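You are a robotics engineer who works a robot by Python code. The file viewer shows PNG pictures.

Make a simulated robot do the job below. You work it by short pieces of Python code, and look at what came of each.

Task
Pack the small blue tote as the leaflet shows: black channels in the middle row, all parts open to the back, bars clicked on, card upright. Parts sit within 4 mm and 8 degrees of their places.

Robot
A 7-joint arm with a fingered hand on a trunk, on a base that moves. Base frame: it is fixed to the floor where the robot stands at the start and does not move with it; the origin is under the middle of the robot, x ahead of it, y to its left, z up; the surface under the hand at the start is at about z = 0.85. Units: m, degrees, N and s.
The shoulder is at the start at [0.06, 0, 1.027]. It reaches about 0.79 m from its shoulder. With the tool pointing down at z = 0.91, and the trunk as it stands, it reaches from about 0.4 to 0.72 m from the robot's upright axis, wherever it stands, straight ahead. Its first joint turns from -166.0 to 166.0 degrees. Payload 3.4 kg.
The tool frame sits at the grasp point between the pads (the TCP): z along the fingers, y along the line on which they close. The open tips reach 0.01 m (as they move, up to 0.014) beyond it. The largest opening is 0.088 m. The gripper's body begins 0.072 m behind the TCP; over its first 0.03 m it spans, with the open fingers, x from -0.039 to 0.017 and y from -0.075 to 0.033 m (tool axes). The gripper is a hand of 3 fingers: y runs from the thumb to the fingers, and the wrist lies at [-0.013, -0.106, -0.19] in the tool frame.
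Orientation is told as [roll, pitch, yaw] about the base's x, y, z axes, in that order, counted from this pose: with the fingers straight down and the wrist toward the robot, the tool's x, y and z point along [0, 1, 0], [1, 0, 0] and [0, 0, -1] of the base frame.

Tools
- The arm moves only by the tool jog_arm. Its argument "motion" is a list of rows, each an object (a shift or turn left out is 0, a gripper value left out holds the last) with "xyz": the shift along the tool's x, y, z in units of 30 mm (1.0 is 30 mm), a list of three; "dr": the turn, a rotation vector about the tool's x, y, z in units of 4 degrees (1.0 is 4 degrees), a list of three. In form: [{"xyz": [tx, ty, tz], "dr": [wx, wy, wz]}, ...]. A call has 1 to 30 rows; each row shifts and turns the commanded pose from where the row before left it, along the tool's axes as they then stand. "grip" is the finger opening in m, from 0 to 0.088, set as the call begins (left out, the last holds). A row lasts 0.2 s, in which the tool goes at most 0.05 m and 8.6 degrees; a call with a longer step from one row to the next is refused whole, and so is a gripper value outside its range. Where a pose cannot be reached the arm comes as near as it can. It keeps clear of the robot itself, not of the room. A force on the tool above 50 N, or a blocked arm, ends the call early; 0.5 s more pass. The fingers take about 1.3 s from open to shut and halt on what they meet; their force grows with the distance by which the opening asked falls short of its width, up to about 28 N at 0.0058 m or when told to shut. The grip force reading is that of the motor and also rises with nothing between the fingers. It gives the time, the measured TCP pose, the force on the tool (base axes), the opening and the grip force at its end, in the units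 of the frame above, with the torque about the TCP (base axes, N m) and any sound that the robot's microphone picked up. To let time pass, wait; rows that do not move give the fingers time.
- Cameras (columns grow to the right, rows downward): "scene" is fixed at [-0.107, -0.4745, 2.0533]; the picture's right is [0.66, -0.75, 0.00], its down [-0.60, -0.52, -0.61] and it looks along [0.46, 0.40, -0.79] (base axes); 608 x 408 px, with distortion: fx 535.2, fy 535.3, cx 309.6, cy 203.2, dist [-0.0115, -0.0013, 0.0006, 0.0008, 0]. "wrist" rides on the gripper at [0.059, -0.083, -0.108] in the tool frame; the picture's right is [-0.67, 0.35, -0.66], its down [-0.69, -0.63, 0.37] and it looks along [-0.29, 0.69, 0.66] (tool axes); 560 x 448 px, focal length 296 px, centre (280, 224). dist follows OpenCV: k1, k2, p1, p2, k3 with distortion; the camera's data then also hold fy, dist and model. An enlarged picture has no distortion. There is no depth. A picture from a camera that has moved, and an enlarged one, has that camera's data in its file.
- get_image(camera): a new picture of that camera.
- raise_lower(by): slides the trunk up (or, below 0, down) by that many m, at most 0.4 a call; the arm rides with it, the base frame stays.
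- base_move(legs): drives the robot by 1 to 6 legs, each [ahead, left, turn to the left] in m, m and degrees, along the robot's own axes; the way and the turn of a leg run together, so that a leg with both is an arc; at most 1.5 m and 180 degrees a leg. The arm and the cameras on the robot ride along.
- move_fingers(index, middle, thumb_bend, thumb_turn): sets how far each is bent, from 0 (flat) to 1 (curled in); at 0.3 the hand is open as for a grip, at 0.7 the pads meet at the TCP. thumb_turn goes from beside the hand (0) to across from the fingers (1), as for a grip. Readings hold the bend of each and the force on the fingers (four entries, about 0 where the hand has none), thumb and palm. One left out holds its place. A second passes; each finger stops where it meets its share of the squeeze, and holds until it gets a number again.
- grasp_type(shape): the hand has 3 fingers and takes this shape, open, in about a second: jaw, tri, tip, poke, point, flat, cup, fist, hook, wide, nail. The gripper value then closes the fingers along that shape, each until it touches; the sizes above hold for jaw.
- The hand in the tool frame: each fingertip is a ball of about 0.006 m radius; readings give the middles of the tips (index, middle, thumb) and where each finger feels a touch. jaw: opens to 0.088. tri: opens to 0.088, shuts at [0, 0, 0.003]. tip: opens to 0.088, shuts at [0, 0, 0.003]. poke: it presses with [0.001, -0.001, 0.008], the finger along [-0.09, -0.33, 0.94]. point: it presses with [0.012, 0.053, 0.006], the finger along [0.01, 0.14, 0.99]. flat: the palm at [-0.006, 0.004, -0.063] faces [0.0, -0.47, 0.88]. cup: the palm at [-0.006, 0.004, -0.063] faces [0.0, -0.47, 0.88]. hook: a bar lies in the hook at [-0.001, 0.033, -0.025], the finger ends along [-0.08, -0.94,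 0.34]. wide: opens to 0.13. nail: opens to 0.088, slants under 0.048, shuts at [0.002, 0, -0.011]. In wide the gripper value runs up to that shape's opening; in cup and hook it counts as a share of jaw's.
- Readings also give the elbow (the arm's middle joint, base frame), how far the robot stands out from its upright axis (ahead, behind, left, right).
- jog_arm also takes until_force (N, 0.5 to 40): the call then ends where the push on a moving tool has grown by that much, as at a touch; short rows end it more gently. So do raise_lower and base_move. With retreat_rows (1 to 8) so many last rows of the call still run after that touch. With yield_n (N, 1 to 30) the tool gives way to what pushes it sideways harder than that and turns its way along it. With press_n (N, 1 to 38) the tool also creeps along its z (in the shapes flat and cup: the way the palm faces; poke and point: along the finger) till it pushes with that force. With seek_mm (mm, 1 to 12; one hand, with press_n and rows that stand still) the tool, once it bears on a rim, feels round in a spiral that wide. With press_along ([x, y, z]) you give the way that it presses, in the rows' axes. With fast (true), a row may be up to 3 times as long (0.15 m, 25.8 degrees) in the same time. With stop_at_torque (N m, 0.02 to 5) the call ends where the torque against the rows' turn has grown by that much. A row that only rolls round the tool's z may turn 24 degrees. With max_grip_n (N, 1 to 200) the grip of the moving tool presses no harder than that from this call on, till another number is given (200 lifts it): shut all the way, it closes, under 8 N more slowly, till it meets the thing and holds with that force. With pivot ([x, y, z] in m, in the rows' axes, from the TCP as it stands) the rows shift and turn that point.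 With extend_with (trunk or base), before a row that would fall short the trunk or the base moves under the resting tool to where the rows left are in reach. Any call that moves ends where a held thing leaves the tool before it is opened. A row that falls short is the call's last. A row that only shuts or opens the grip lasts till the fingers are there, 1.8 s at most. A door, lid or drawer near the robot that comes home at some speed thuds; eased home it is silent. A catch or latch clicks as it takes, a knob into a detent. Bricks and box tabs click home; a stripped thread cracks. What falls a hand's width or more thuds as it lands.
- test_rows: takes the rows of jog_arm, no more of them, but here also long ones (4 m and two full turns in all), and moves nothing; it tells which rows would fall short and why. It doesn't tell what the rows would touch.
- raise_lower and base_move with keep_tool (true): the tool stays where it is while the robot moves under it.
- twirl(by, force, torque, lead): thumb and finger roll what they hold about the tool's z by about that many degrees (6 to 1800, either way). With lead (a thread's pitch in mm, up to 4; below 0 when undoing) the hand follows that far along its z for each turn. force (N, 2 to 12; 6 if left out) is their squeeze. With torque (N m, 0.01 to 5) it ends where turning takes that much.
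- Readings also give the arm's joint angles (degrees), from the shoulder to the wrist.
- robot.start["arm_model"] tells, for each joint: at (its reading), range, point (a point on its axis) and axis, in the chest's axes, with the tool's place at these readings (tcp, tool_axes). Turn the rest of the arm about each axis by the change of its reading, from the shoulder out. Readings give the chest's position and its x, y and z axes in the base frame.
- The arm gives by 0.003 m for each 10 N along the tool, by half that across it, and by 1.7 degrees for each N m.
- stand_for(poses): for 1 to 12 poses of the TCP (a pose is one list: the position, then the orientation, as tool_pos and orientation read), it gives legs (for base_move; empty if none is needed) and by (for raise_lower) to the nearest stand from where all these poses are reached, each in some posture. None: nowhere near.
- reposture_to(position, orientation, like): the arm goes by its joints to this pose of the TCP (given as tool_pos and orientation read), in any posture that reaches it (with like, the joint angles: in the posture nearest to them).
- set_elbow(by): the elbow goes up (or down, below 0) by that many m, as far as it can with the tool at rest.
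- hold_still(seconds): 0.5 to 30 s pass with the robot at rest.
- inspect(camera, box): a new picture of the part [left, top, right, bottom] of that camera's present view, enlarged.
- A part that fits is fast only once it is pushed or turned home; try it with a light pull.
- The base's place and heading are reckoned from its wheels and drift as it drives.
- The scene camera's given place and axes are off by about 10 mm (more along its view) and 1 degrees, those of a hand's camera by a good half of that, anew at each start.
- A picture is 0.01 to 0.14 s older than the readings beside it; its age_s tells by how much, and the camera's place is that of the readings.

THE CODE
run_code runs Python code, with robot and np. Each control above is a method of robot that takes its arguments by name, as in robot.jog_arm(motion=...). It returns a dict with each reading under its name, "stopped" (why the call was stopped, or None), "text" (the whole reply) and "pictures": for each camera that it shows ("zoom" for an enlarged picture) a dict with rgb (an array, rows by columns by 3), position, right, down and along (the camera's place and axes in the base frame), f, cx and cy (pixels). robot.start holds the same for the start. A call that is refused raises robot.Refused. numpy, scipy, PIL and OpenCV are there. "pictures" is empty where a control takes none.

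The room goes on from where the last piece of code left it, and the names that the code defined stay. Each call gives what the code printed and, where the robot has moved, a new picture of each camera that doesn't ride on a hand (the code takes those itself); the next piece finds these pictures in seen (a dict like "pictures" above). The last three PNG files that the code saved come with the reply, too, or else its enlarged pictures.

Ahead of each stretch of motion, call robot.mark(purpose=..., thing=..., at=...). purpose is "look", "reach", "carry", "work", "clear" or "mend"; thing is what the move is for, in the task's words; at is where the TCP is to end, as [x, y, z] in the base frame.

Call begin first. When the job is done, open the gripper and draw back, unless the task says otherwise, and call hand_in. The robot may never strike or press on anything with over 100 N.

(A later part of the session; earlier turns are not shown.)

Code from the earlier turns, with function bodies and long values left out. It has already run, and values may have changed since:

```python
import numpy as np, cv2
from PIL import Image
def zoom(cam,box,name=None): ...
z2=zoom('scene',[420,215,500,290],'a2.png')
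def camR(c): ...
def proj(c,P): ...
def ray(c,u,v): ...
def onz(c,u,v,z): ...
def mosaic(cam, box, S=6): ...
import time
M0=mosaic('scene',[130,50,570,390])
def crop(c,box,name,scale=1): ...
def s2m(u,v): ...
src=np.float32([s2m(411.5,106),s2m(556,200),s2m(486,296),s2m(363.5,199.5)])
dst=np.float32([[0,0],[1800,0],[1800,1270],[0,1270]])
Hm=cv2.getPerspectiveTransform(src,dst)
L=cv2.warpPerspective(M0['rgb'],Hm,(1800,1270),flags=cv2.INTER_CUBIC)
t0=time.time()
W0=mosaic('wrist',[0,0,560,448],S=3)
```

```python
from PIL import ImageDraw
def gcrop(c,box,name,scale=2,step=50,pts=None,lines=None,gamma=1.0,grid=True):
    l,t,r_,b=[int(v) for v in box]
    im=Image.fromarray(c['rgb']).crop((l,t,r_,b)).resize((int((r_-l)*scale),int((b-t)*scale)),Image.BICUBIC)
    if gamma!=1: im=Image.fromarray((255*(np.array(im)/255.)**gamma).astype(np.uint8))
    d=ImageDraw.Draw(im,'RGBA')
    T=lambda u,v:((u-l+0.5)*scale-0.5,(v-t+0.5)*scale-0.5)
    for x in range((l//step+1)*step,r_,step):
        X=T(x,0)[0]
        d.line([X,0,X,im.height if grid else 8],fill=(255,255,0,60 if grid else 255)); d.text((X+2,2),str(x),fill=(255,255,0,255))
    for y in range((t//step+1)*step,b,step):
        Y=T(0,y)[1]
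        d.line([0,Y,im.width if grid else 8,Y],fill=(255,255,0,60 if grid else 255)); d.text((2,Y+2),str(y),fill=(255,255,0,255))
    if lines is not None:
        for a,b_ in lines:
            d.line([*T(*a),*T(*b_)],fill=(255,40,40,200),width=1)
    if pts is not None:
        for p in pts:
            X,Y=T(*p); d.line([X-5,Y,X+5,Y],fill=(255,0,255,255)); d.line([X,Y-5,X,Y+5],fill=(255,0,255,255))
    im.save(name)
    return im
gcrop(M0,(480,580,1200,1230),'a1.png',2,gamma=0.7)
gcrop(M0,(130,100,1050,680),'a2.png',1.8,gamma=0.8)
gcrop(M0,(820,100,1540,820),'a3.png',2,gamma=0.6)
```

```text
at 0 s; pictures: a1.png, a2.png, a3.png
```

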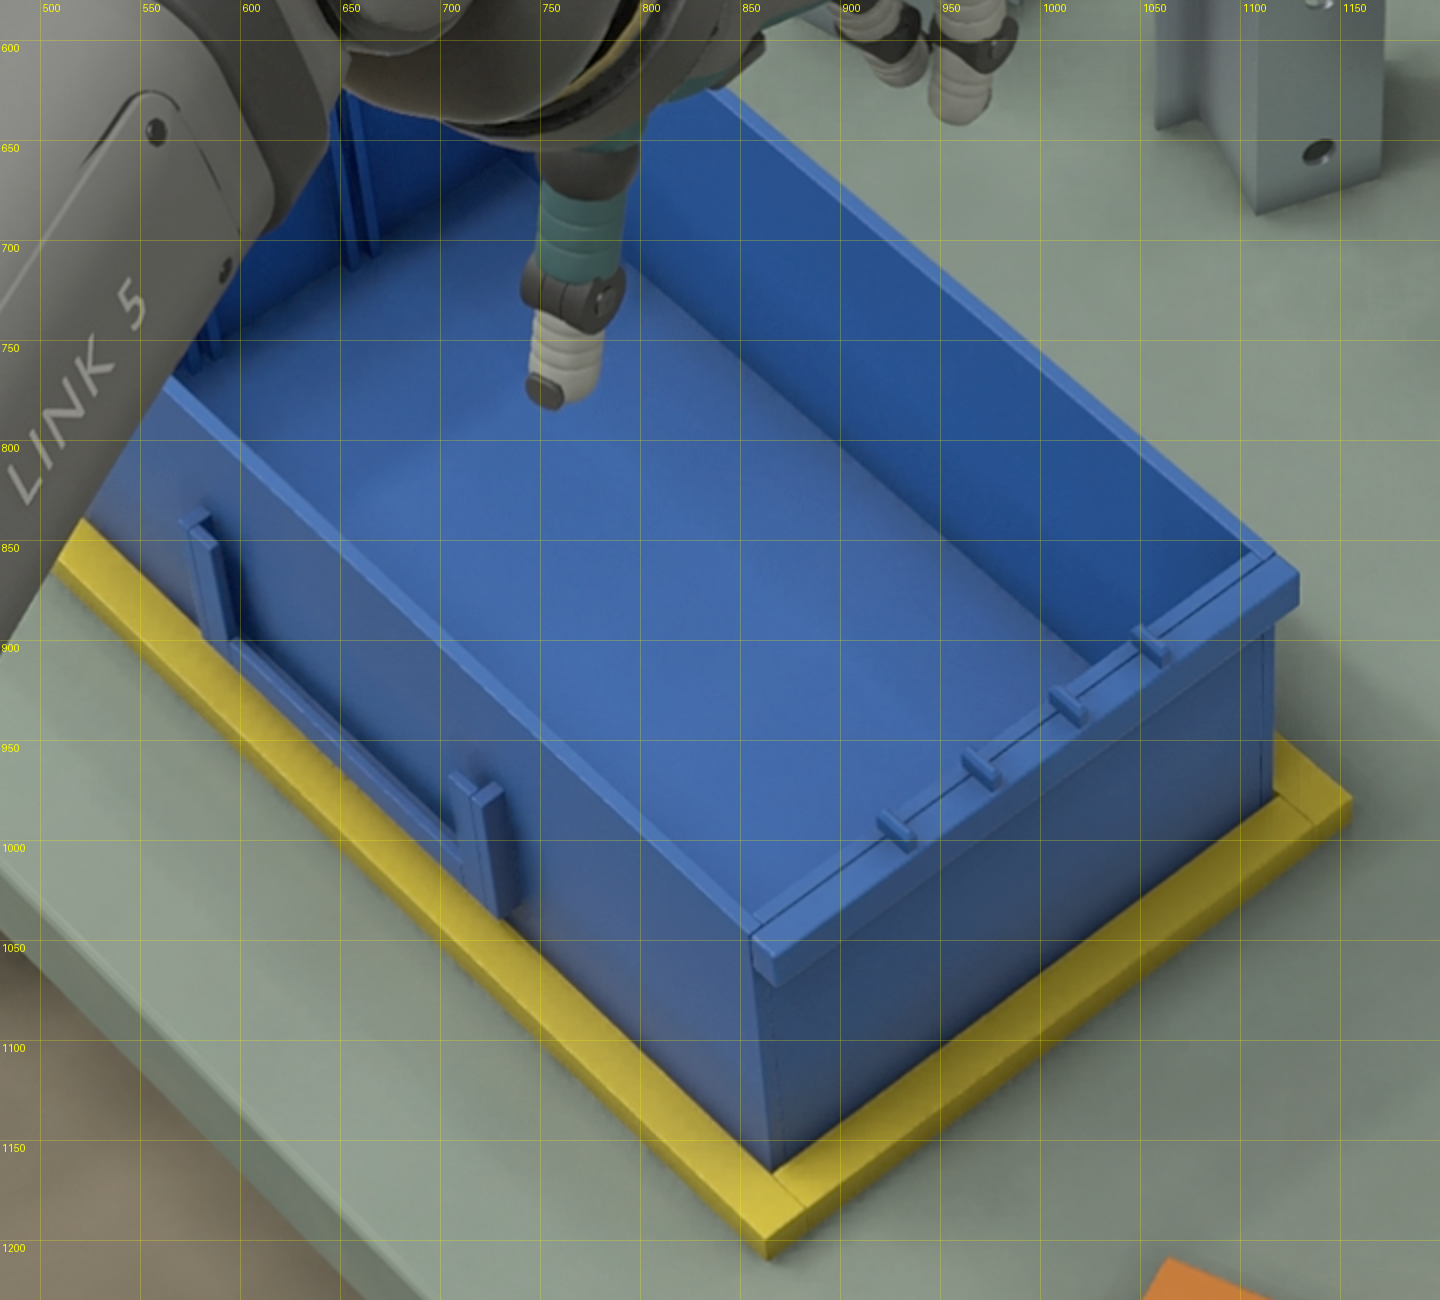

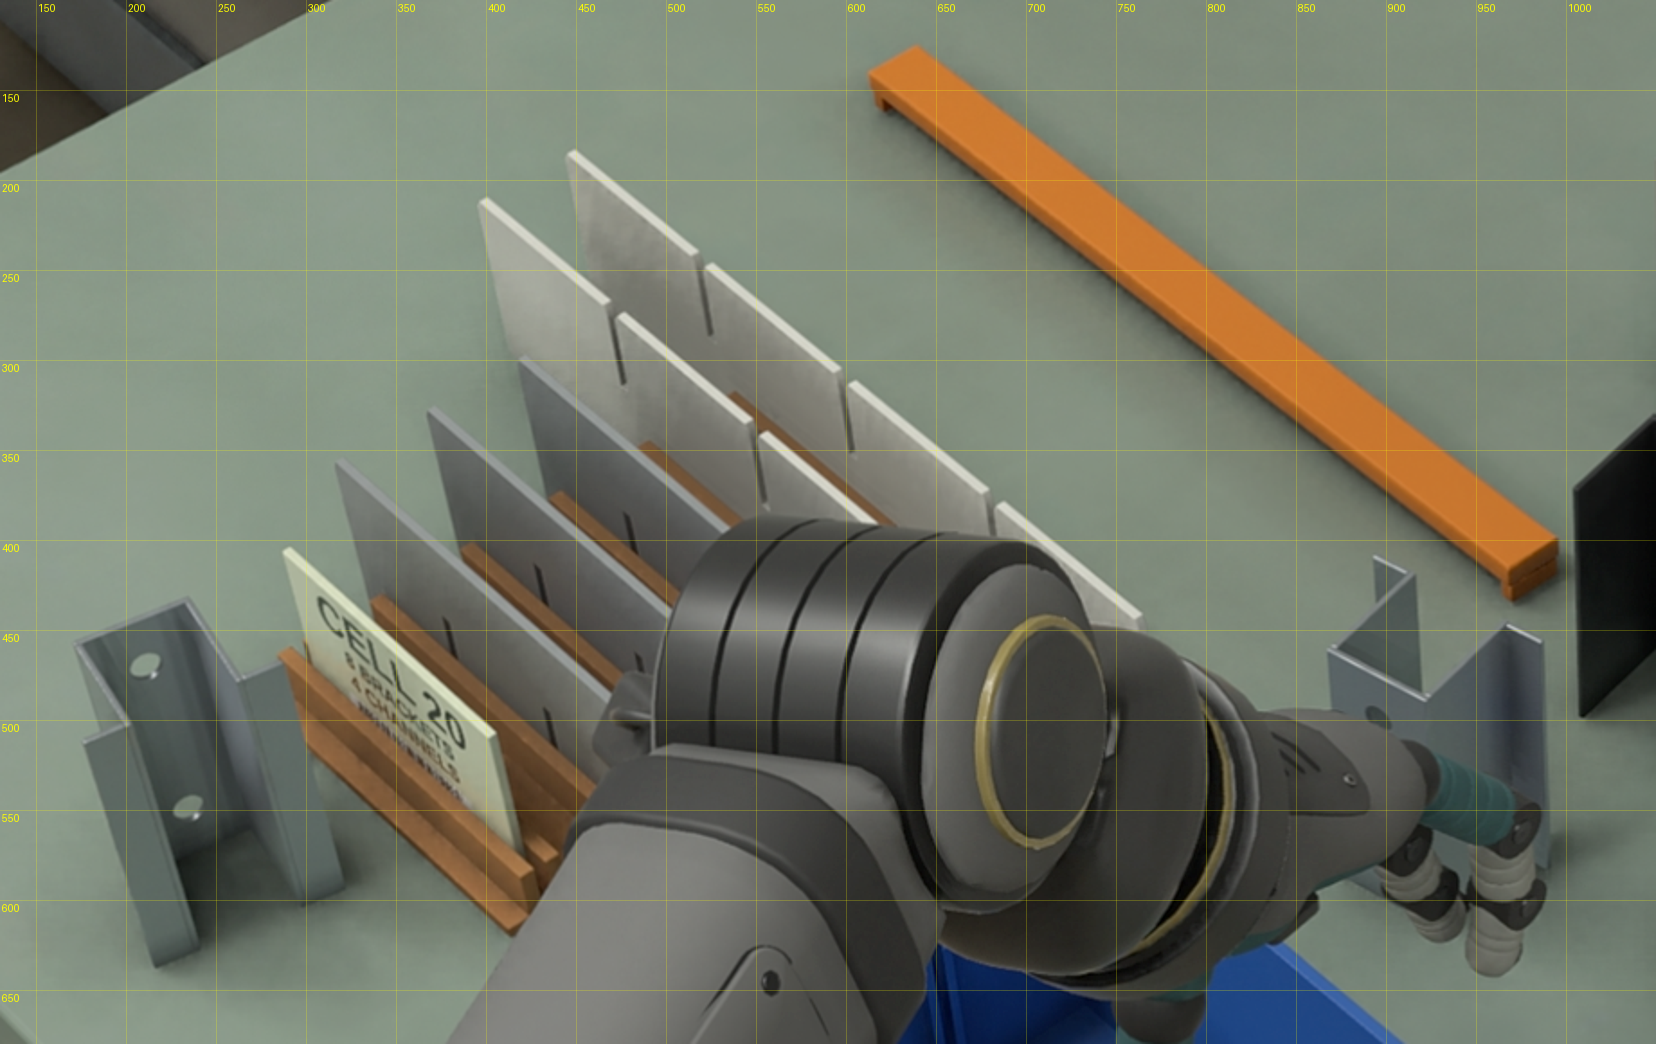

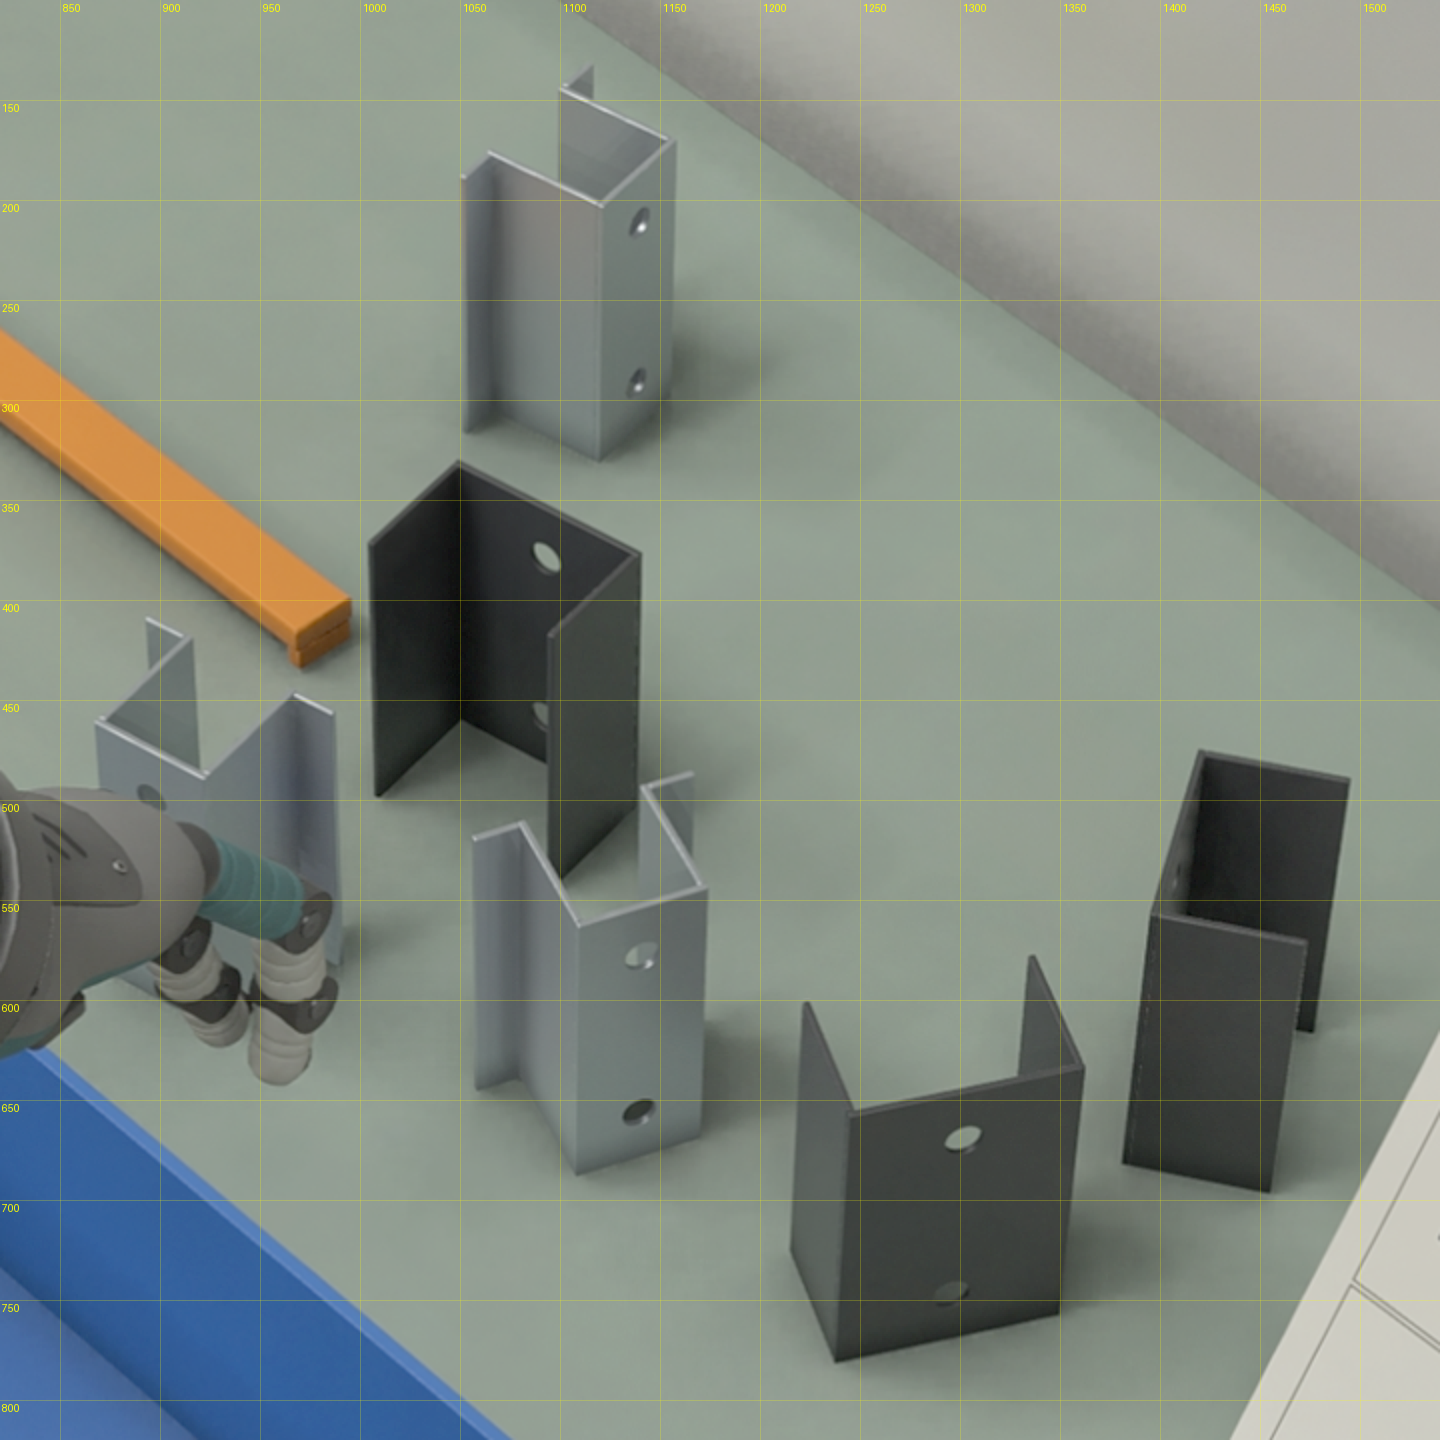

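```python
def tri(obs):
    A=np.zeros((3,3)); b=np.zeros(3)
    for c,u,v in obs:
        d=ray(c,u,v); Pm=np.eye(3)-np.outer(d,d); A+=Pm; b+=Pm@c['position']
    p=np.linalg.solve(A,b)
    return p,[float(np.linalg.norm(np.cross(p-c['position'],ray(c,u,v)))*1000) for c,u,v in obs]
np.set_printoptions(precision=4,suppress=True,linewidth=160)
pp={'G2a':((1051.5,188.5),(523,22)),'G2b':((1120,203),(585,72)),'G2c':((1158,171),(608,63)),'G2d':((1116,133.5),(573,9)),
'G2abot':((1052.5,316.5),(464,141)),
'K1a':((1005,371.5),(458,245)),'K1b':((1049,330.5),(533,165)),'K1c':((1140.5,376.5),(614,249)),
'G3a':((893,409),(376,170)),'G3b':((867.5,460.5),(344,219)),'G3c':((922.5,489),(411,280)),'G3d':((986.5,456.5),(481,269)),
'G4a':((1056,519),(555,369)),'G4b':((1109,563),(608,434)),'G4c':((1174,544.5),(658,432)),'G4d':((1166.5,486.5),(647,373)),'G4bbot':((1108.5,687.5),(529,520)),'G4abot':((1058,645),(482,463)),
'K2a':((1223,601),(705,506)),'K2b':((1244.5,656.5),(727,572)),'K2c':((1362,633.5),(802,562)),'K2d':((1336,578),(780,506)),'K2bbot':((1238,781),(638,636)),
'K3b':((1420,475.5),(819,429)),'K3a':((1495,489.5),(861,458)),'K3d':((1473,570.5),(860,525)),
'toteBR':((1129.5,866.5),(671,813)),'toteFR':((868,1060),(383,1153)),'yellowFR':((863,1200),(280,1200)),
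'barA1':((995,399),(423,199)),'longB':((763,442),(182,130)),
'barB1':((1064,1209),(531,1164)),'leafBL':((1398,896),(761,764)),'leafTL':((1685,333),(1189,445)),'leafBR':((2139,1476),(1143,1198))}
for k,(a,b) in pp.items():
    p,e=tri([(M0,*a),(W0,*b)]); print(k,p,np.round(e,1))
```

```text
G2a [0.9025 0.4159 0.9333] [11.4 11.4]
G2b [0.9111 0.3761 0.9389] [11.8 11.8]
G2c [0.9487 0.3812 0.9338] [12.2 12.2]
G2d [0.9598 0.4192 0.9327] [12.3 12.3]
G2abot [0.8935 0.4105 0.8508] [12.1 12.1]
K1a [0.7716 0.338  0.916 ] [28.1 28.1]
K1b [0.8079 0.3371 0.9411] [12.4 12.4]
K1c [0.8099 0.2798 0.943 ] [12.3 12.3]
G3a [0.7115 0.3561 0.945 ] [11.4 11.4]
G3b [0.6723 0.3382 0.9497] [11.4 11.4]
G3c [0.6731 0.3039 0.9521] [11.3 11.3]
G3d [0.7125 0.297  0.9493] [11.2 11.2]
G4a [0.6984 0.2417 0.9533] [11.6 11.6]
G4b [0.6921 0.2041 0.9544] [11.2 11.2]
G4c [0.7243 0.1906 0.9502] [11.8 11.8]
G4d [0.7517 0.217  0.9495] [12.8 12.8]
G4bbot [0.6877 0.2025 0.8737] [10.5 10.5]
G4abot [0.6926 0.239  0.8743] [10.3 10.3]
K2a [0.7082 0.1486 0.9534] [11.9 11.9]
K2b [0.686  0.119  0.9545] [12.4 12.4]
K2c [0.738  0.0897 0.949 ] [11.8 11.8]
K2d [0.7567 0.119  0.95  ] [12.5 12.5]
K2bbot [0.6851 0.1193 0.87  ] [10.8 10.8]
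K3b [0.8394 0.1304 0.9474] [13.1 13.1]
K3a [0.856  0.0978 0.9461] [13.5 13.5]
K3d [0.804  0.0738 0.9479] [13.2 13.2]
toteBR [0.5525 0.0772 0.9671] [9.3 9.3]
toteFR [0.4075 0.0937 0.9715] [4.8 4.8]
yellowFR [0.3945 0.0902 0.8854] [4.3 4.3]
barA1 [0.8074 0.377  0.8694] [12.6 12.6]
longB [0.6736 0.412  0.9153] [11. 11.]
barB1 [0.4442 0.021  0.8863] [6.9 6.9]
leafBL [0.678  0.0182 0.8718] [11.1 11.1]
leafTL [0.8339 0.0011 1.1181] [13.5 13.5]
leafBR [ 0.6417 -0.3918  0.8619] [13. 13.]
at 0 s; pictures: none, as the robot has not moved
```

```python
from scipy.spatial.transform import Rotation as Rot
from scipy.optimize import least_squares
R0=np.array([[0,1,0],[1,0,0],[0,0,-1.]]).T
def ori2R(o): return Rot.from_euler('xyz',o,degrees=True).as_matrix()@R0
def R2ori(R): return Rot.from_matrix(R@R0.T).as_euler('xyz',degrees=True)
def corr(c,d):
    # d: 3 shifts and 3 turns in the camera's own axes
    R=camR(c); Rn=Rot.from_rotvec(d[3:6]).as_matrix().T@R
    o=dict(c); o['position']=c['position']+R.T@d[:3]; o['right'],o['down'],o['along']=Rn
    return o
names=[k for k in pp if k!='K1a']
P0=np.array([tri([(M0,*pp[k][0]),(W0,*pp[k][1])])[0] for k in names])
bots=[i for i,k in enumerate(names) if 'bot' in k or k in('leafBL','leafBR')]
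tops=[i for i,k in enumerate(names) if k[0] in 'G' and 'bot' not in k]
topk=[i for i,k in enumerate(names) if k[0] in 'K' and 'bot' not in k]
def res(x):
    cs=corr(M0,x[:6]); cw=corr(W0,x[6:12]); P=x[15:].reshape(-1,3)
    a=np.array([pp[k][0] for k in names]); b=np.array([pp[k][1] for k in names])
    r=[(proj(cs,P)-a).ravel()/1.0,(proj(cw,P)-b).ravel()/1.0]
    r+=[x[:3]/np.array([.007,.007,.014]),x[3:6]/np.radians(.7),x[6:9]/.004,x[9:12]/np.radians(.4)]
    r+=[(P[bots,2]-x[12])/.0007,(P[tops,2]-x[13])/.0003,(P[topk,2]-x[14])/.0003,[(x[12]-.85)/.005]]
    return np.concatenate(r)
s=least_squares(res,np.r_[np.zeros(12),.85,.93,.93,P0.ravel()],loss='soft_l1',x_scale=1e-3)
x=s.x; print(x[:3],np.degrees(x[3:6]),x[6:9],np.degrees(x[9:12]),x[12:15])
P=x[15:].reshape(-1,3); r=res(x)
for i,k in enumerate(names): print(k,P[i],r[2*i:2*i+2].round(1),r[2*len(names)+2*i:2*len(names)+2*i+2].round(1))
dS=x[:6].copy(); dW=x[6:12].copy()
print(proj(corr(M0,dS),[np.array(robot.start['tool_pos'])+ori2R(robot.start['orientation'])@np.array(t) for t in robot.start['fingertips']]))
print(proj(corr(W0,dW),[np.array(robot.start['tool_pos'])+ori2R(robot.start['orientation'])@np.array(t) for t in robot.start['fingertips']]))
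z=zoom('scene',[0,120,300,408],'a1.png')
```

```text
[0.0007 0.0203 0.0033] [0.057  0.0768 0.5318] [ 0.0004 -0.0022 -0.0005] [ 0.2841  0.2518 -0.1035] [0.8505 0.9383 0.9376]
G2a [0.8885 0.4027 0.9383] [-0.2 -0.9] [-0.2  1.1]
G2b [0.903  0.3674 0.9384] [ 0.3 -0.9] [-2.   1.3]
G2c [0.9351 0.369  0.9383] [-1.  -0.2] [1.2 0.2]
G2d [0.9444 0.4054 0.9383] [-0.2  0.2] [ 0.4 -0.2]
G2abot [0.8873 0.402  0.8505] [ 0.1 -0.1] [-0.2  0.1]
K1b [0.8043 0.3305 0.9377] [1.2 0.8] [-0.6 -0.7]
K1c [0.8084 0.2746 0.9376] [-0.3 -0.1] [0.3 0.1]
G3a [0.7111 0.3517 0.9384] [ 1.4 -0. ] [-1.  0.]
G3b [0.6757 0.3369 0.9383] [0.1 0.5] [ 0.1 -0.4]
G3c [0.6786 0.3037 0.9383] [-0.5  0. ] [ 0.4 -0. ]
G3d [0.716  0.295  0.9384] [ 0.2 -0.8] [-0.5  0.7]
G4a [0.7052 0.2408 0.9384] [0.3 0.1] [-0.3 -0.1]
G4b [0.6996 0.2027 0.9384] [ 0.3 -0.5] [-0.6  0.5]
G4c [0.7287 0.1875 0.9382] [-0.9 -0.5] [1.  0.4]
G4d [0.7557 0.2141 0.9383] [-0.1  1.3] [ 0.6 -1.4]
G4bbot [0.6996 0.203  0.8502] [-0.3 -0.7] [0.2 0.6]
G4abot [0.7052 0.241  0.8503] [-0.2 -1.2] [0.  1.1]
K2a [0.7154 0.1458 0.9377] [0.6 0.6] [-0.7 -0.5]
K2b [0.6936 0.1155 0.9377] [0.2 2.3] [-0.1 -1.6]
K2c [0.742  0.0847 0.9375] [-0.7 -1.4] [1.  1.1]
K2d [0.7616 0.1149 0.9377] [0.  0.3] [ 0.  -0.3]
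K2bbot [0.694  0.1162 0.8499] [-0.6 -0.7] [0.7 0.6]
K3b [0.8424 0.1259 0.9377] [0.2 0.2] [-0.3 -0.2]
K3a [0.8581 0.0927 0.9376] [-0.3  0.2] [ 0.9 -0.4]
K3d [0.8074 0.0686 0.9376] [-0.2  0.3] [ 0.7 -0.4]
toteBR [0.5594 0.0725 0.9463] [ 0. -0.] [-0.  0.]
toteFR [0.4103 0.0894 0.9455] [ 0.3 -0.1] [-0.1  0.1]
yellowFR [0.3967 0.0865 0.8571] [ 0.2 -0.1] [-0.1  0.1]
barA1 [0.8067 0.3722 0.8636] [0.2 1.5] [ 0.2 -1.5]
longB [0.6695 0.4045 0.9134] [0.1 0.3] [ 0.  -0.2]
barB1 [0.4469 0.0144 0.8629] [-0.5  0.4] [ 0.4 -0.3]
leafBL [0.6861 0.0127 0.8517] [0.7 0.7] [-1.7 -0.6]
leafTL [ 0.8322 -0.0046  1.112 ] [-0.1 -0.5] [-0.2  0.6]
leafBR [ 0.6416 -0.4024  0.8506] [0.  0.1] [-0.2 -0.2]
[[937.2067 588.6906]
 [967.1139 605.615 ]
 [765.9162 741.0889]]
[[ 881.5578  656.3981]
 [ 926.9793  701.771 ]
 [ 672.142  1169.1286]]
at 0 s; pictures: a1.png
```

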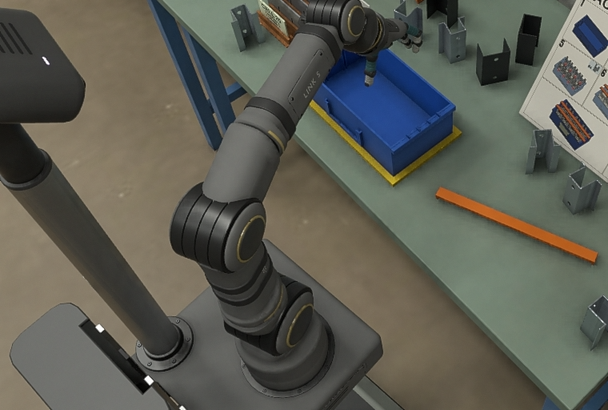

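```python
tips=[np.array(robot.start['tool_pos'])+ori2R(robot.start['orientation'])@np.array(t) for t in robot.start['fingertips']]
gcrop(M0,(700,480,1020,800),'a1.png',4,pts=proj(corr(M0,dS),tips))
gcrop(M0,(1380,920,2100,1940),'a2.png',1.5,gamma=0.8)
gcrop(W0,(520,560,1120,1344),'a3.png',1.6,pts=proj(corr(W0,dW),tips))
```

```text
at 0 s; pictures: a1.png, a2.png, a3.png
```

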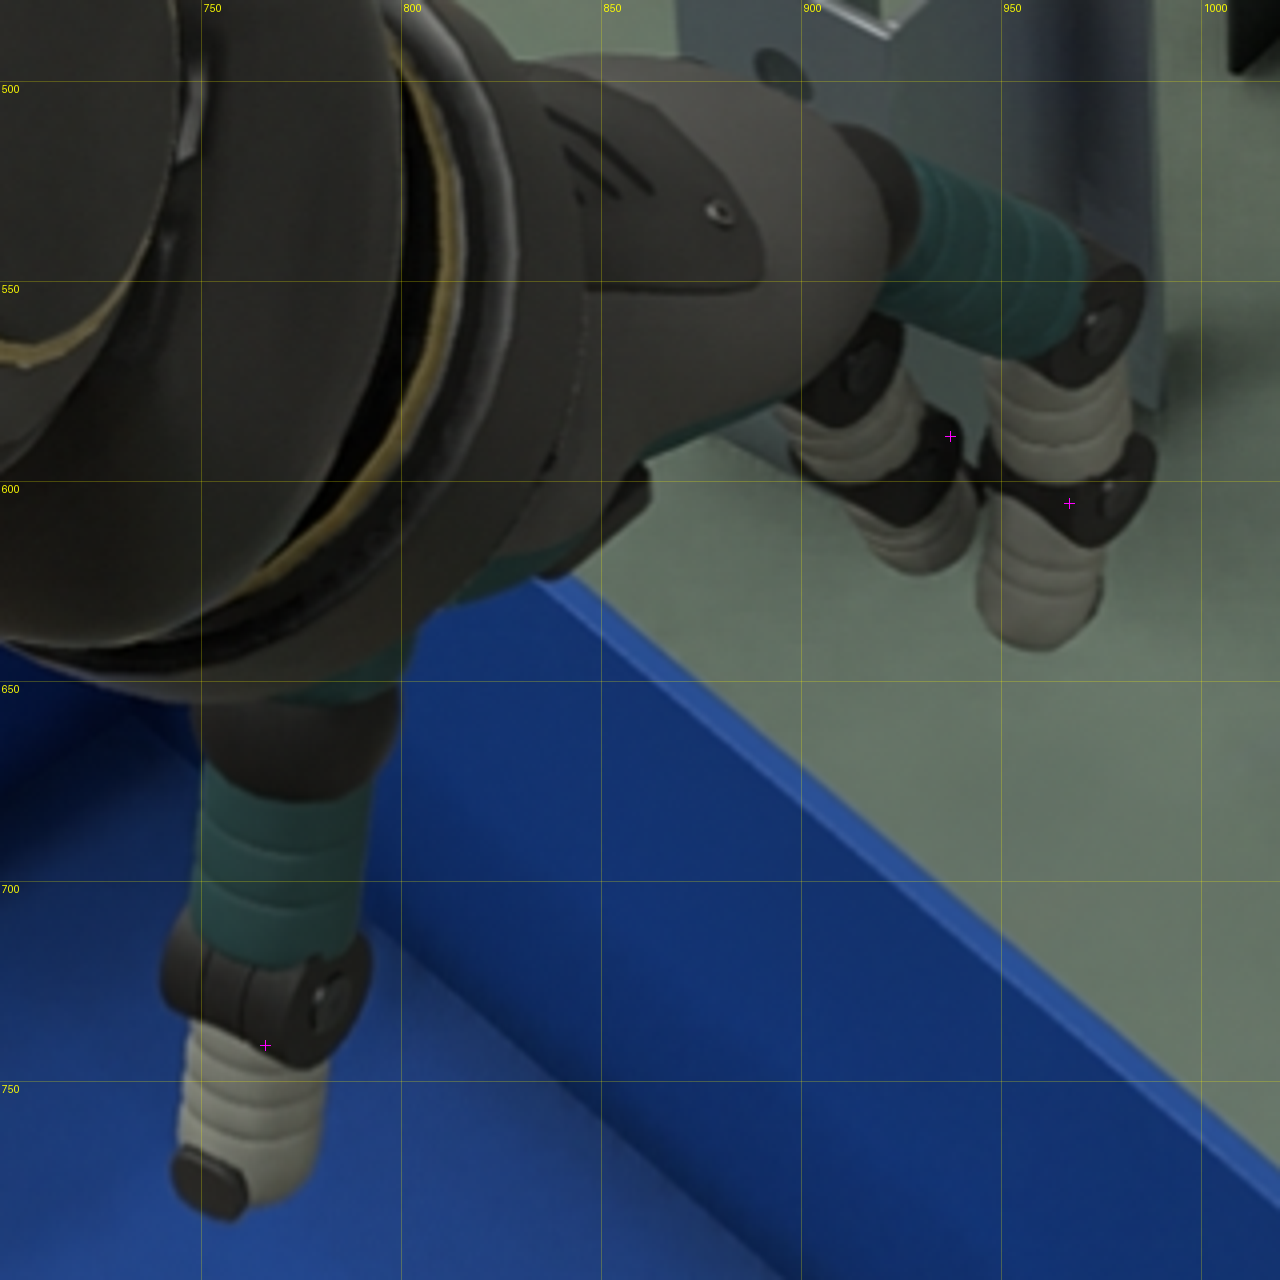

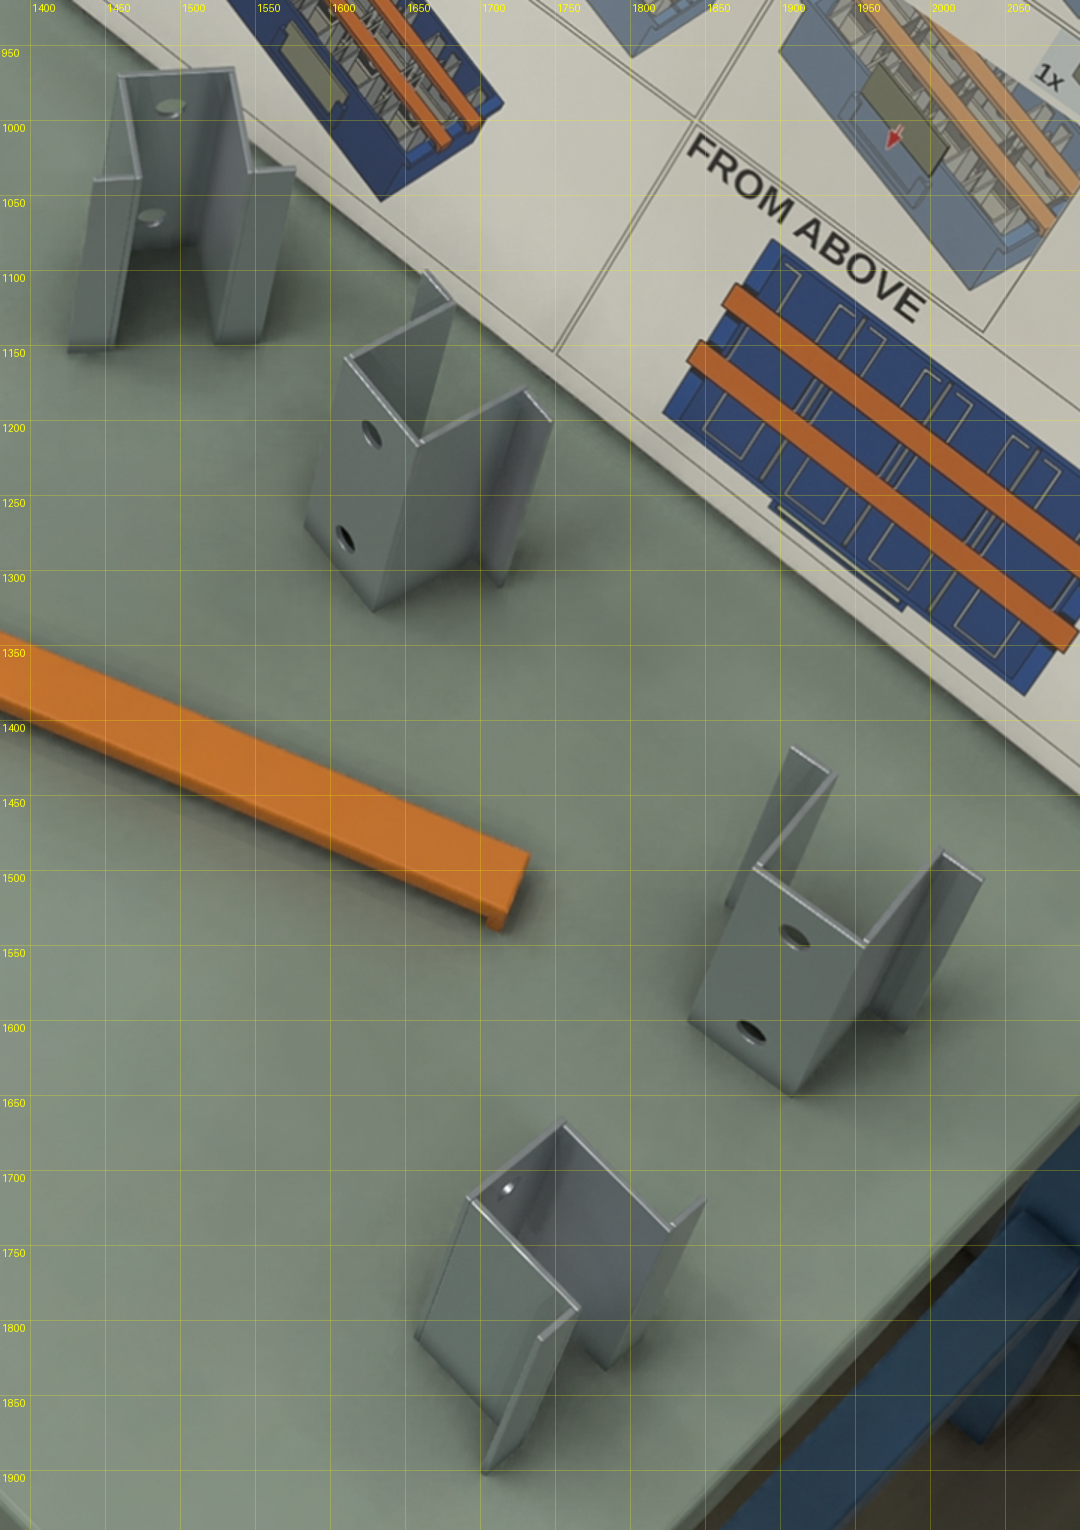

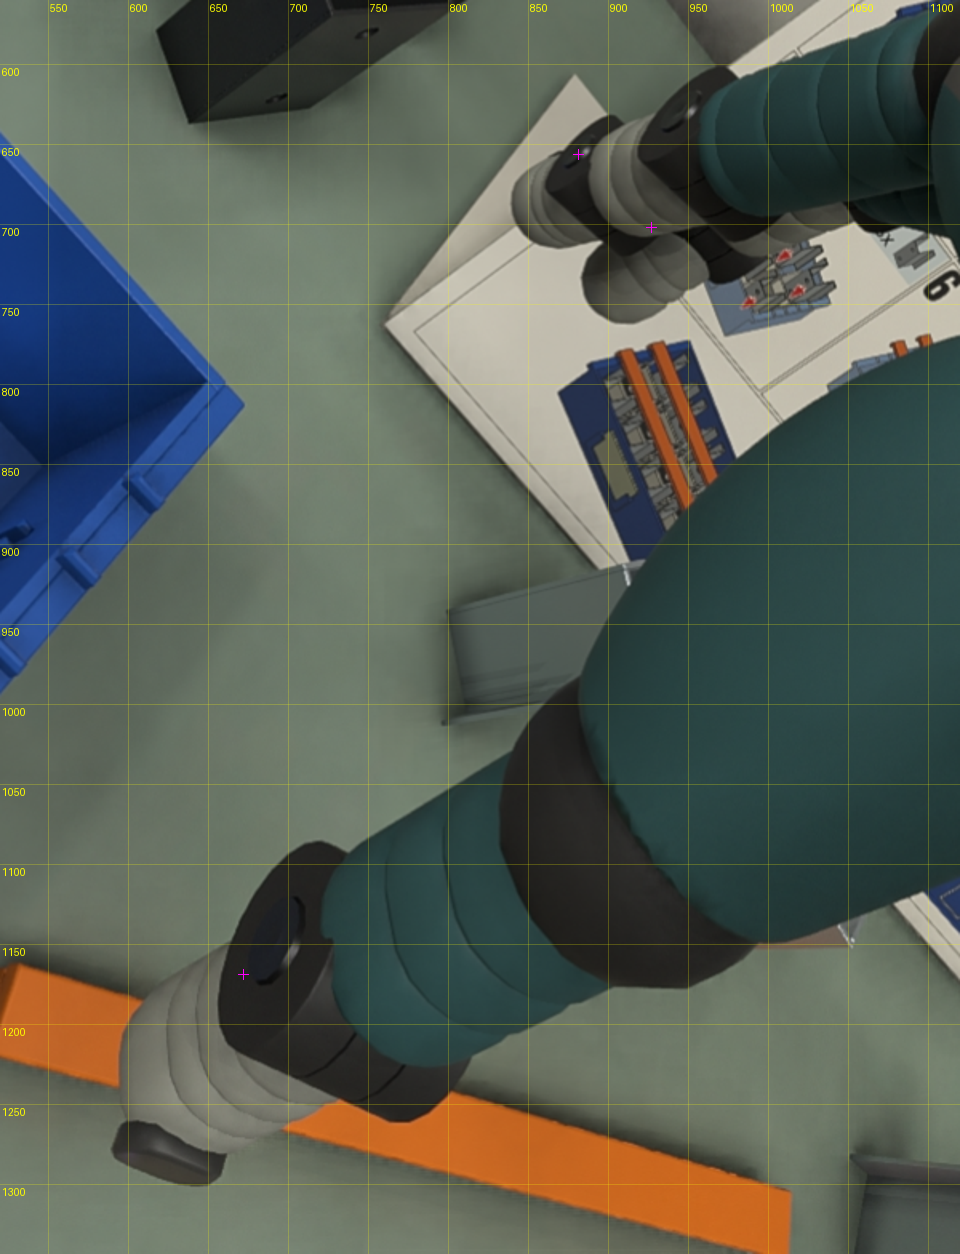

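```python
ts=np.array([(929.5,608),(959.5,627),(762,765)]); tw=np.array([(870,683),(914,732),(651,1224)])
def res2(x):
    r=res(x); cs=corr(M0,x[:6]); cw=corr(W0,x[6:12])
    return np.r_[r,(proj(cs,tips)-ts).ravel()/2,(proj(cw,tips)-tw).ravel()/3]
s=least_squares(res2,x,x_scale=1e-3)
x=s.x; print(x[:3],np.degrees(x[3:6]),x[6:9],np.degrees(x[9:12]),x[12:15]); print(res2(x)[-12:])
P=x[15:].reshape(-1,3)
for i,k in enumerate(names): print(k,P[i])
dS=x[:6].copy(); dW=x[6:12].copy()
cs=corr(M0,dS); zt=x[12]; zp=x[13]
def A2(x,y): return (130+x/1.8,100+y/1.8)
def B2(x,y): return (1380+x/1.5,920+y/1.5)
G={'G1':[A2(84,742),A2(76,645),A2(190,599),A2(283,664)],
 'G5':[B2(94,181),B2(118,74),B2(235,68),B2(296,169)],
 'G6':[B2(426,270),B2(345,358),B2(419,447),B2(552,420)],
 'G7':[B2(791,747),B2(753,867),B2(865,948),B2(984,879)],
 'G8':[B2(540,1339),B2(467,1198),B2(564,1121),B2(706,1198)]}
for k,v in G.items():
    q=np.array([onz(cs,*p,zp) for p in v]); d=(q[0]+q[3]-q[1]-q[2])/2
    print(k,q.mean(0),np.degrees(np.arctan2(d[1],d[0])),np.linalg.norm(d),np.linalg.norm(q[0]-q[3]),np.linalg.norm(q[1]-q[2]))
for k,p,z in [('longB0',A2(572,151),P[names.index('longB'),2]),('longB1',A2(1140,615),P[names.index('longB'),2]),('longA0',A2(484,200),P[names.index('longB'),2]),('c3',A2(523,357),P[names.index('longB'),2]),('c2',A2(432,408),P[names.index('longB'),2]),('c1',A2(340,460),P[names.index('longB'),2]),
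  ('barA',A2(869,72),zt+.013),('barA',A2(917,45),zt+.013),('barA',A2(1557,539),zt+.013),('barA',A2(1508,572),zt+.013),('barB',B2(529,854),zt+.013),('barB',B2(506,914),zt+.013),
  ('edge',(480,1015),zt),('edge',(1480,2030),zt),('edgeL',(130,195),zt),('edgeL',(310,100),zt),('backR',(2592,1138),zt),('back',(960,0),zt),('edgeR',(1830,1935),zt)]:
    print(k,onz(cs,*p,z))
```

```text
[0.0017 0.0077 0.0002] [-0.1949  0.1377  0.7243] [ 0.0026 -0.0089  0.0003] [ 0.0995  0.4034 -0.0289] [0.8541 0.9417 0.9409]
[ 0.6518  0.2409  0.6017 -0.7916 -0.8178 -1.2131 -0.6142  1.2454  0.0407 -0.2294  0.0251 -0.0013]
G2a [0.8943 0.4026 0.9418]
G2b [0.909  0.3671 0.9419]
G2c [0.9408 0.3688 0.9416]
G2d [0.9501 0.405  0.9417]
G2abot [0.8926 0.4015 0.8542]
K1b [0.8103 0.331  0.941 ]
K1c [0.8143 0.2751 0.9409]
G3a [0.7171 0.3525 0.9418]
G3b [0.6817 0.3379 0.9417]
G3c [0.6846 0.3047 0.9417]
G3d [0.7219 0.2959 0.9418]
G4a [0.711  0.2417 0.9418]
G4b [0.7054 0.2037 0.9418]
G4c [0.7345 0.1883 0.9416]
G4d [0.7615 0.2147 0.9417]
G4bbot [0.7049 0.2037 0.8538]
G4abot [0.7107 0.2416 0.8539]
K2a [0.7213 0.1467 0.941 ]
K2b [0.6995 0.1165 0.941 ]
K2c [0.7476 0.0854 0.9408]
K2d [0.7674 0.1155 0.9409]
K2bbot [0.6992 0.1169 0.8535]
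K3b [0.8481 0.1261 0.9409]
K3a [0.8637 0.0929 0.9408]
K3d [0.8131 0.069  0.9409]
toteBR [0.5648 0.074  0.9499]
toteFR [0.4155 0.0916 0.9496]
yellowFR [0.4019 0.0886 0.8608]
barA1 [0.8121 0.3721 0.8674]
longB [0.6748 0.4047 0.9179]
barB1 [0.4519 0.0162 0.8665]
leafBL [0.6913 0.0133 0.855 ]
leafTL [ 0.8383 -0.0042  1.1156]
leafBR [ 0.6456 -0.4025  0.8544]
G1 [0.4741 0.5776 0.9417] -108.32305295166063 0.03641861268010342 0.057103776938891744 0.0333088378446856
G5 [ 0.6164 -0.0909  0.9417] -135.9682825075333 0.036594273161574285 0.05729829368985207 0.03368389769627563
G6 [ 0.5915 -0.1925  0.9417] -18.561111103134664 0.036380560625690096 0.057003536896135944 0.0334258654651142
G7 [ 0.5364 -0.3554  0.9417] -1.764206535238336 0.03601441528536849 0.05723593935741362 0.03345599239283276
G8 [ 0.4103 -0.3536  0.9417] -100.58841241944755 0.03584276871321949 0.05709596201144217 0.0328535304570892
longB0 [0.7089 0.6729 0.9179]
longB1 [0.6754 0.405  0.9179]
longA0 [0.6768 0.6765 0.9179]
c3 [0.6371 0.6161 0.9179]
c2 [0.6054 0.62   0.9179]
c1 [0.5737 0.6238 0.9179]
barA [0.8326 0.6807 0.8671]
barA [0.8519 0.6786 0.8671]
barA [0.8128 0.3727 0.8671]
barA [0.7931 0.3745 0.8671]
barB [ 0.5255 -0.2801  0.8671]
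barB [ 0.5064 -0.2853  0.8671]
edge [0.3648 0.2944 0.8541]
edge [ 0.2851 -0.3295  0.8541]
edgeL [0.632  0.8695 0.8541]
edgeL [0.7546 0.8553 0.8541]
backR [ 0.9246 -0.4731  0.8541]
back [1.0694 0.6268 0.8541]
edgeR [ 0.3993 -0.409   0.8541]
at 0 s; pictures: none, as the robot has not moved
```

```python
S0=corr(robot.start['pictures']['scene'],dS)
for p in [(203,895),(507,1160),(513,1195),(430,1275),(0,1060)]:
    print(p,onz(cs,p[0]/0.625,p[1]/0.625,0.76))
z=zoom('scene',[150,300,312,408],'a1.png')
z=zoom('scene',[400,250,608,408],'a2.png')
z=zoom('scene',[80,80,240,240],'a3.png')
for poses in [[[0.923,0.386,0.93,0,0,0]],[[0.692,0.539,0.91,0,0,-7]],[[0.692,0.539,0.91,0,0,-7],[0.507,0.231,0.91,0,0,-7]],[[0.923,0.386,0.93,0,0,0],[0.507,0.231,0.93,0,0,-97]],[[0.507,0.231,0.93,0,0,173]],[[0.507,0.231,0.93,0,0,83]],[[0.507,0.231,0.93,0,0,-97]]]:
    try:
        r=robot.stand_for(poses=poses); print(poses,r['text'])
    except Exception as e: print(e)
```

```text
(203, 895) [0.1973 0.2384 0.76  ]
(507, 1160) [ 0.1957 -0.0646  0.76  ]
(513, 1195) [ 0.181  -0.0838  0.76  ]
(430, 1275) [ 0.1087 -0.0791  0.76  ]
(0, 1060) [0.0226 0.2485 0.76  ]
[[0.923, 0.386, 0.93, 0, 0, 0]] legs: [[0.375, 0.375, 0.0]]
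by: -0.2
[[0.692, 0.539, 0.91, 0, 0, -7]] legs: [[0.15, 0.3, 0.0]]
by: 0.0
[[0.692, 0.539, 0.91, 0, 0, -7], [0.507, 0.231, 0.91, 0, 0, -7]] legs: [[0.15, 0.375, 0.0]]
by: 0.0
[[0.923, 0.386, 0.93, 0, 0, 0], [0.507, 0.231, 0.93, 0, 0, -97]] legs: [[0.375, 0.3, 0.0]]
by: -0.2
[[0.507, 0.231, 0.93, 0, 0, 173]] legs: [[0.15, 0.15, 0.0]]
by: -0.1
[[0.507, 0.231, 0.93, 0, 0, 83]] legs: [[0.075, 0.0, 0.0]]
by: 0.0
[[0.507, 0.231, 0.93, 0, 0, -97]] legs: [[0.075, 0.075, 0.0]]
by: 0.0
at 0 s; pictures: scene, a1.png, a2.png, a3.png
```

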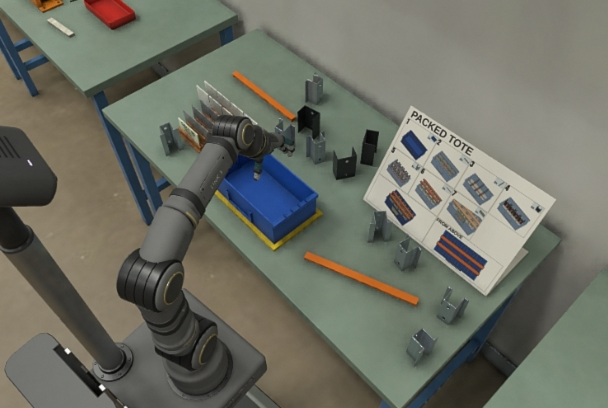

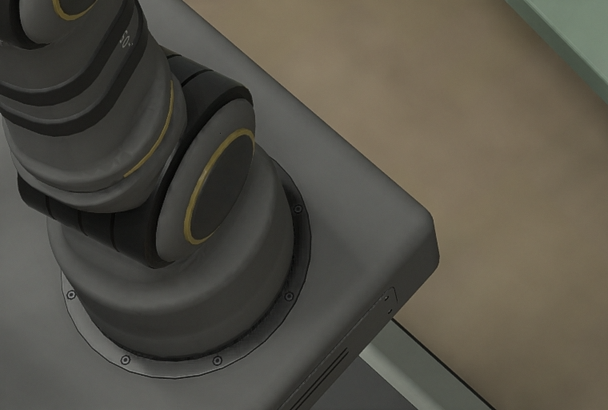

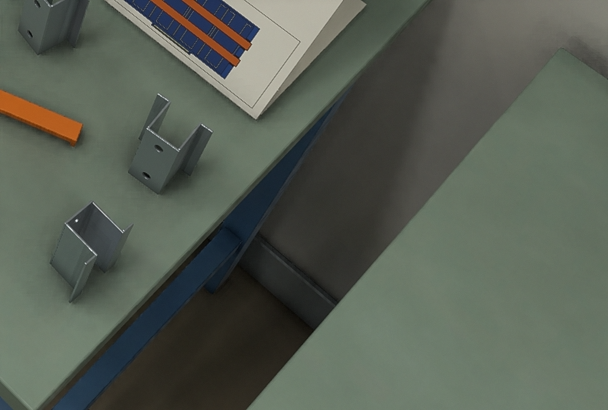

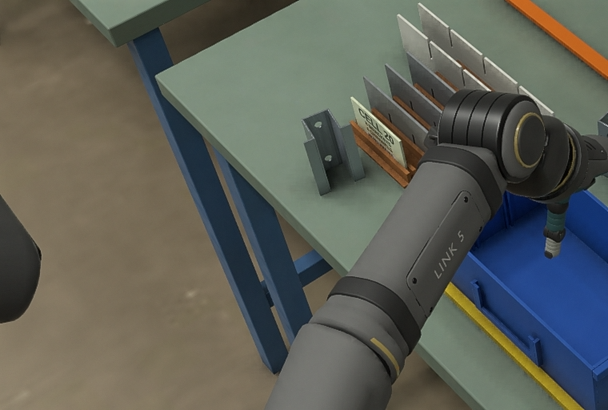

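```python
zz=corr(zoom('scene',[150,300,312,408]),dS)
sc=[(71,295),(125,360),(217,360),(289,297),(297,208)]
def f(p): return [np.linalg.norm(onz(zz,*q,p[0])[:2]-np.array([0.06,-0.001]))-p[1] for q in sc]
s=least_squares(f,[0.8,0.07]); print(s.x,s.fun)
zpl=s.x[0]
for p in [(155,0),(425,205),(432,232),(280,405)]: print(onz(zz,*p,zpl))
print(onz(cs,203/.625,895/.625,zpl),onz(cs,0,1060/.625,zpl))
AM=robot.start['arm_model']
Jat=np.array(AM['at']); Jp=np.array(AM['point']); Ja=np.array(AM['axis']); Ja/=np.linalg.norm(Ja,axis=1)[:,None]; Jr=np.array(AM['range'])
TA=np.array(AM['tool_axes']).T; TA=Rot.from_matrix(TA).as_matrix()
def fk(q):
    R=np.eye(3); t=np.zeros(3); pts=[]; ax=[]
    for i in range(7):
        pts.append(R@Jp[i]+t); ax.append(R@Ja[i])
        Ri=cv2.Rodrigues(Ja[i]*np.radians(q[i]-Jat[i]))[0]
        t=R@(Jp[i]-Ri@Jp[i])+t; R=R@Ri
    return R@np.array(AM['tcp'])+t,R@TA,np.array(pts),np.array(ax)
p,R,pts,ax=fk(np.zeros(7)); print(p); print(pts); print(ax)
```

```text
[0.8766 0.0697] [ 0.0001  0.     -0.0003  0.0004 -0.0002]
[0.1604 0.1385 0.8766]
[ 0.1735 -0.0904  0.8766]
[ 0.164  -0.1052  0.8766]
[ 0.0339 -0.1087  0.8766]
[0.1695 0.1734 0.8766] [0.0106 0.1826 0.8766]
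[0.0906 0.0115 0.7866]
[[ 0.0605 -0.0006 -0.1532]
 [ 0.0606 -0.0007  0.0003]
 [ 0.0606 -0.0008  0.0784]
 [ 0.095  -0.0008  0.2607]
 [ 0.0607 -0.0009  0.3602]
 [ 0.0609 -0.001   0.5713]
 [ 0.061  -0.0011  0.6413]]
[[-0.0006  0.0007 -1.    ]
 [ 0.0001  1.      0.0007]
 [ 0.0005 -0.0007  1.    ]
 [ 0.      1.      0.0006]
 [ 0.0005 -0.0006  1.    ]
 [ 0.0001  1.      0.0006]
 [ 0.0006 -0.0006  1.    ]]
at 0 s; pictures: 073_zoom.png
```

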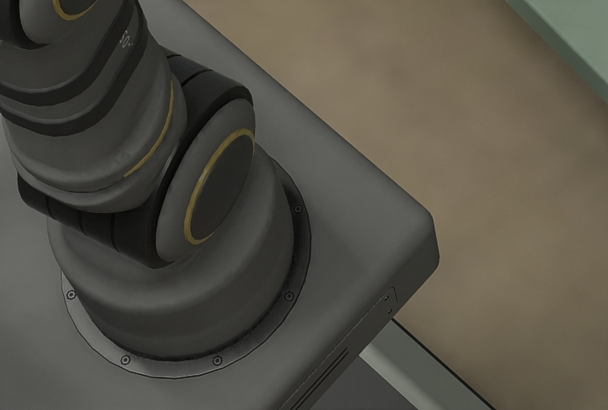

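```python
W0b=mosaic('wrist',[0,0,300,410],S=6)
gcrop(W0b,(620,1550,1380,2350),'a1.png',1.8,gamma=0.6)
gcrop(W0b,(0,1700,400,2100),'a2.png',3,gamma=0.7)
gcrop(W0b,(0,0,1300,1100),'a3.png',1.2,step=100,gamma=0.7)
```

```text
at 0 s; pictures: a1.png, a2.png, a3.png
```

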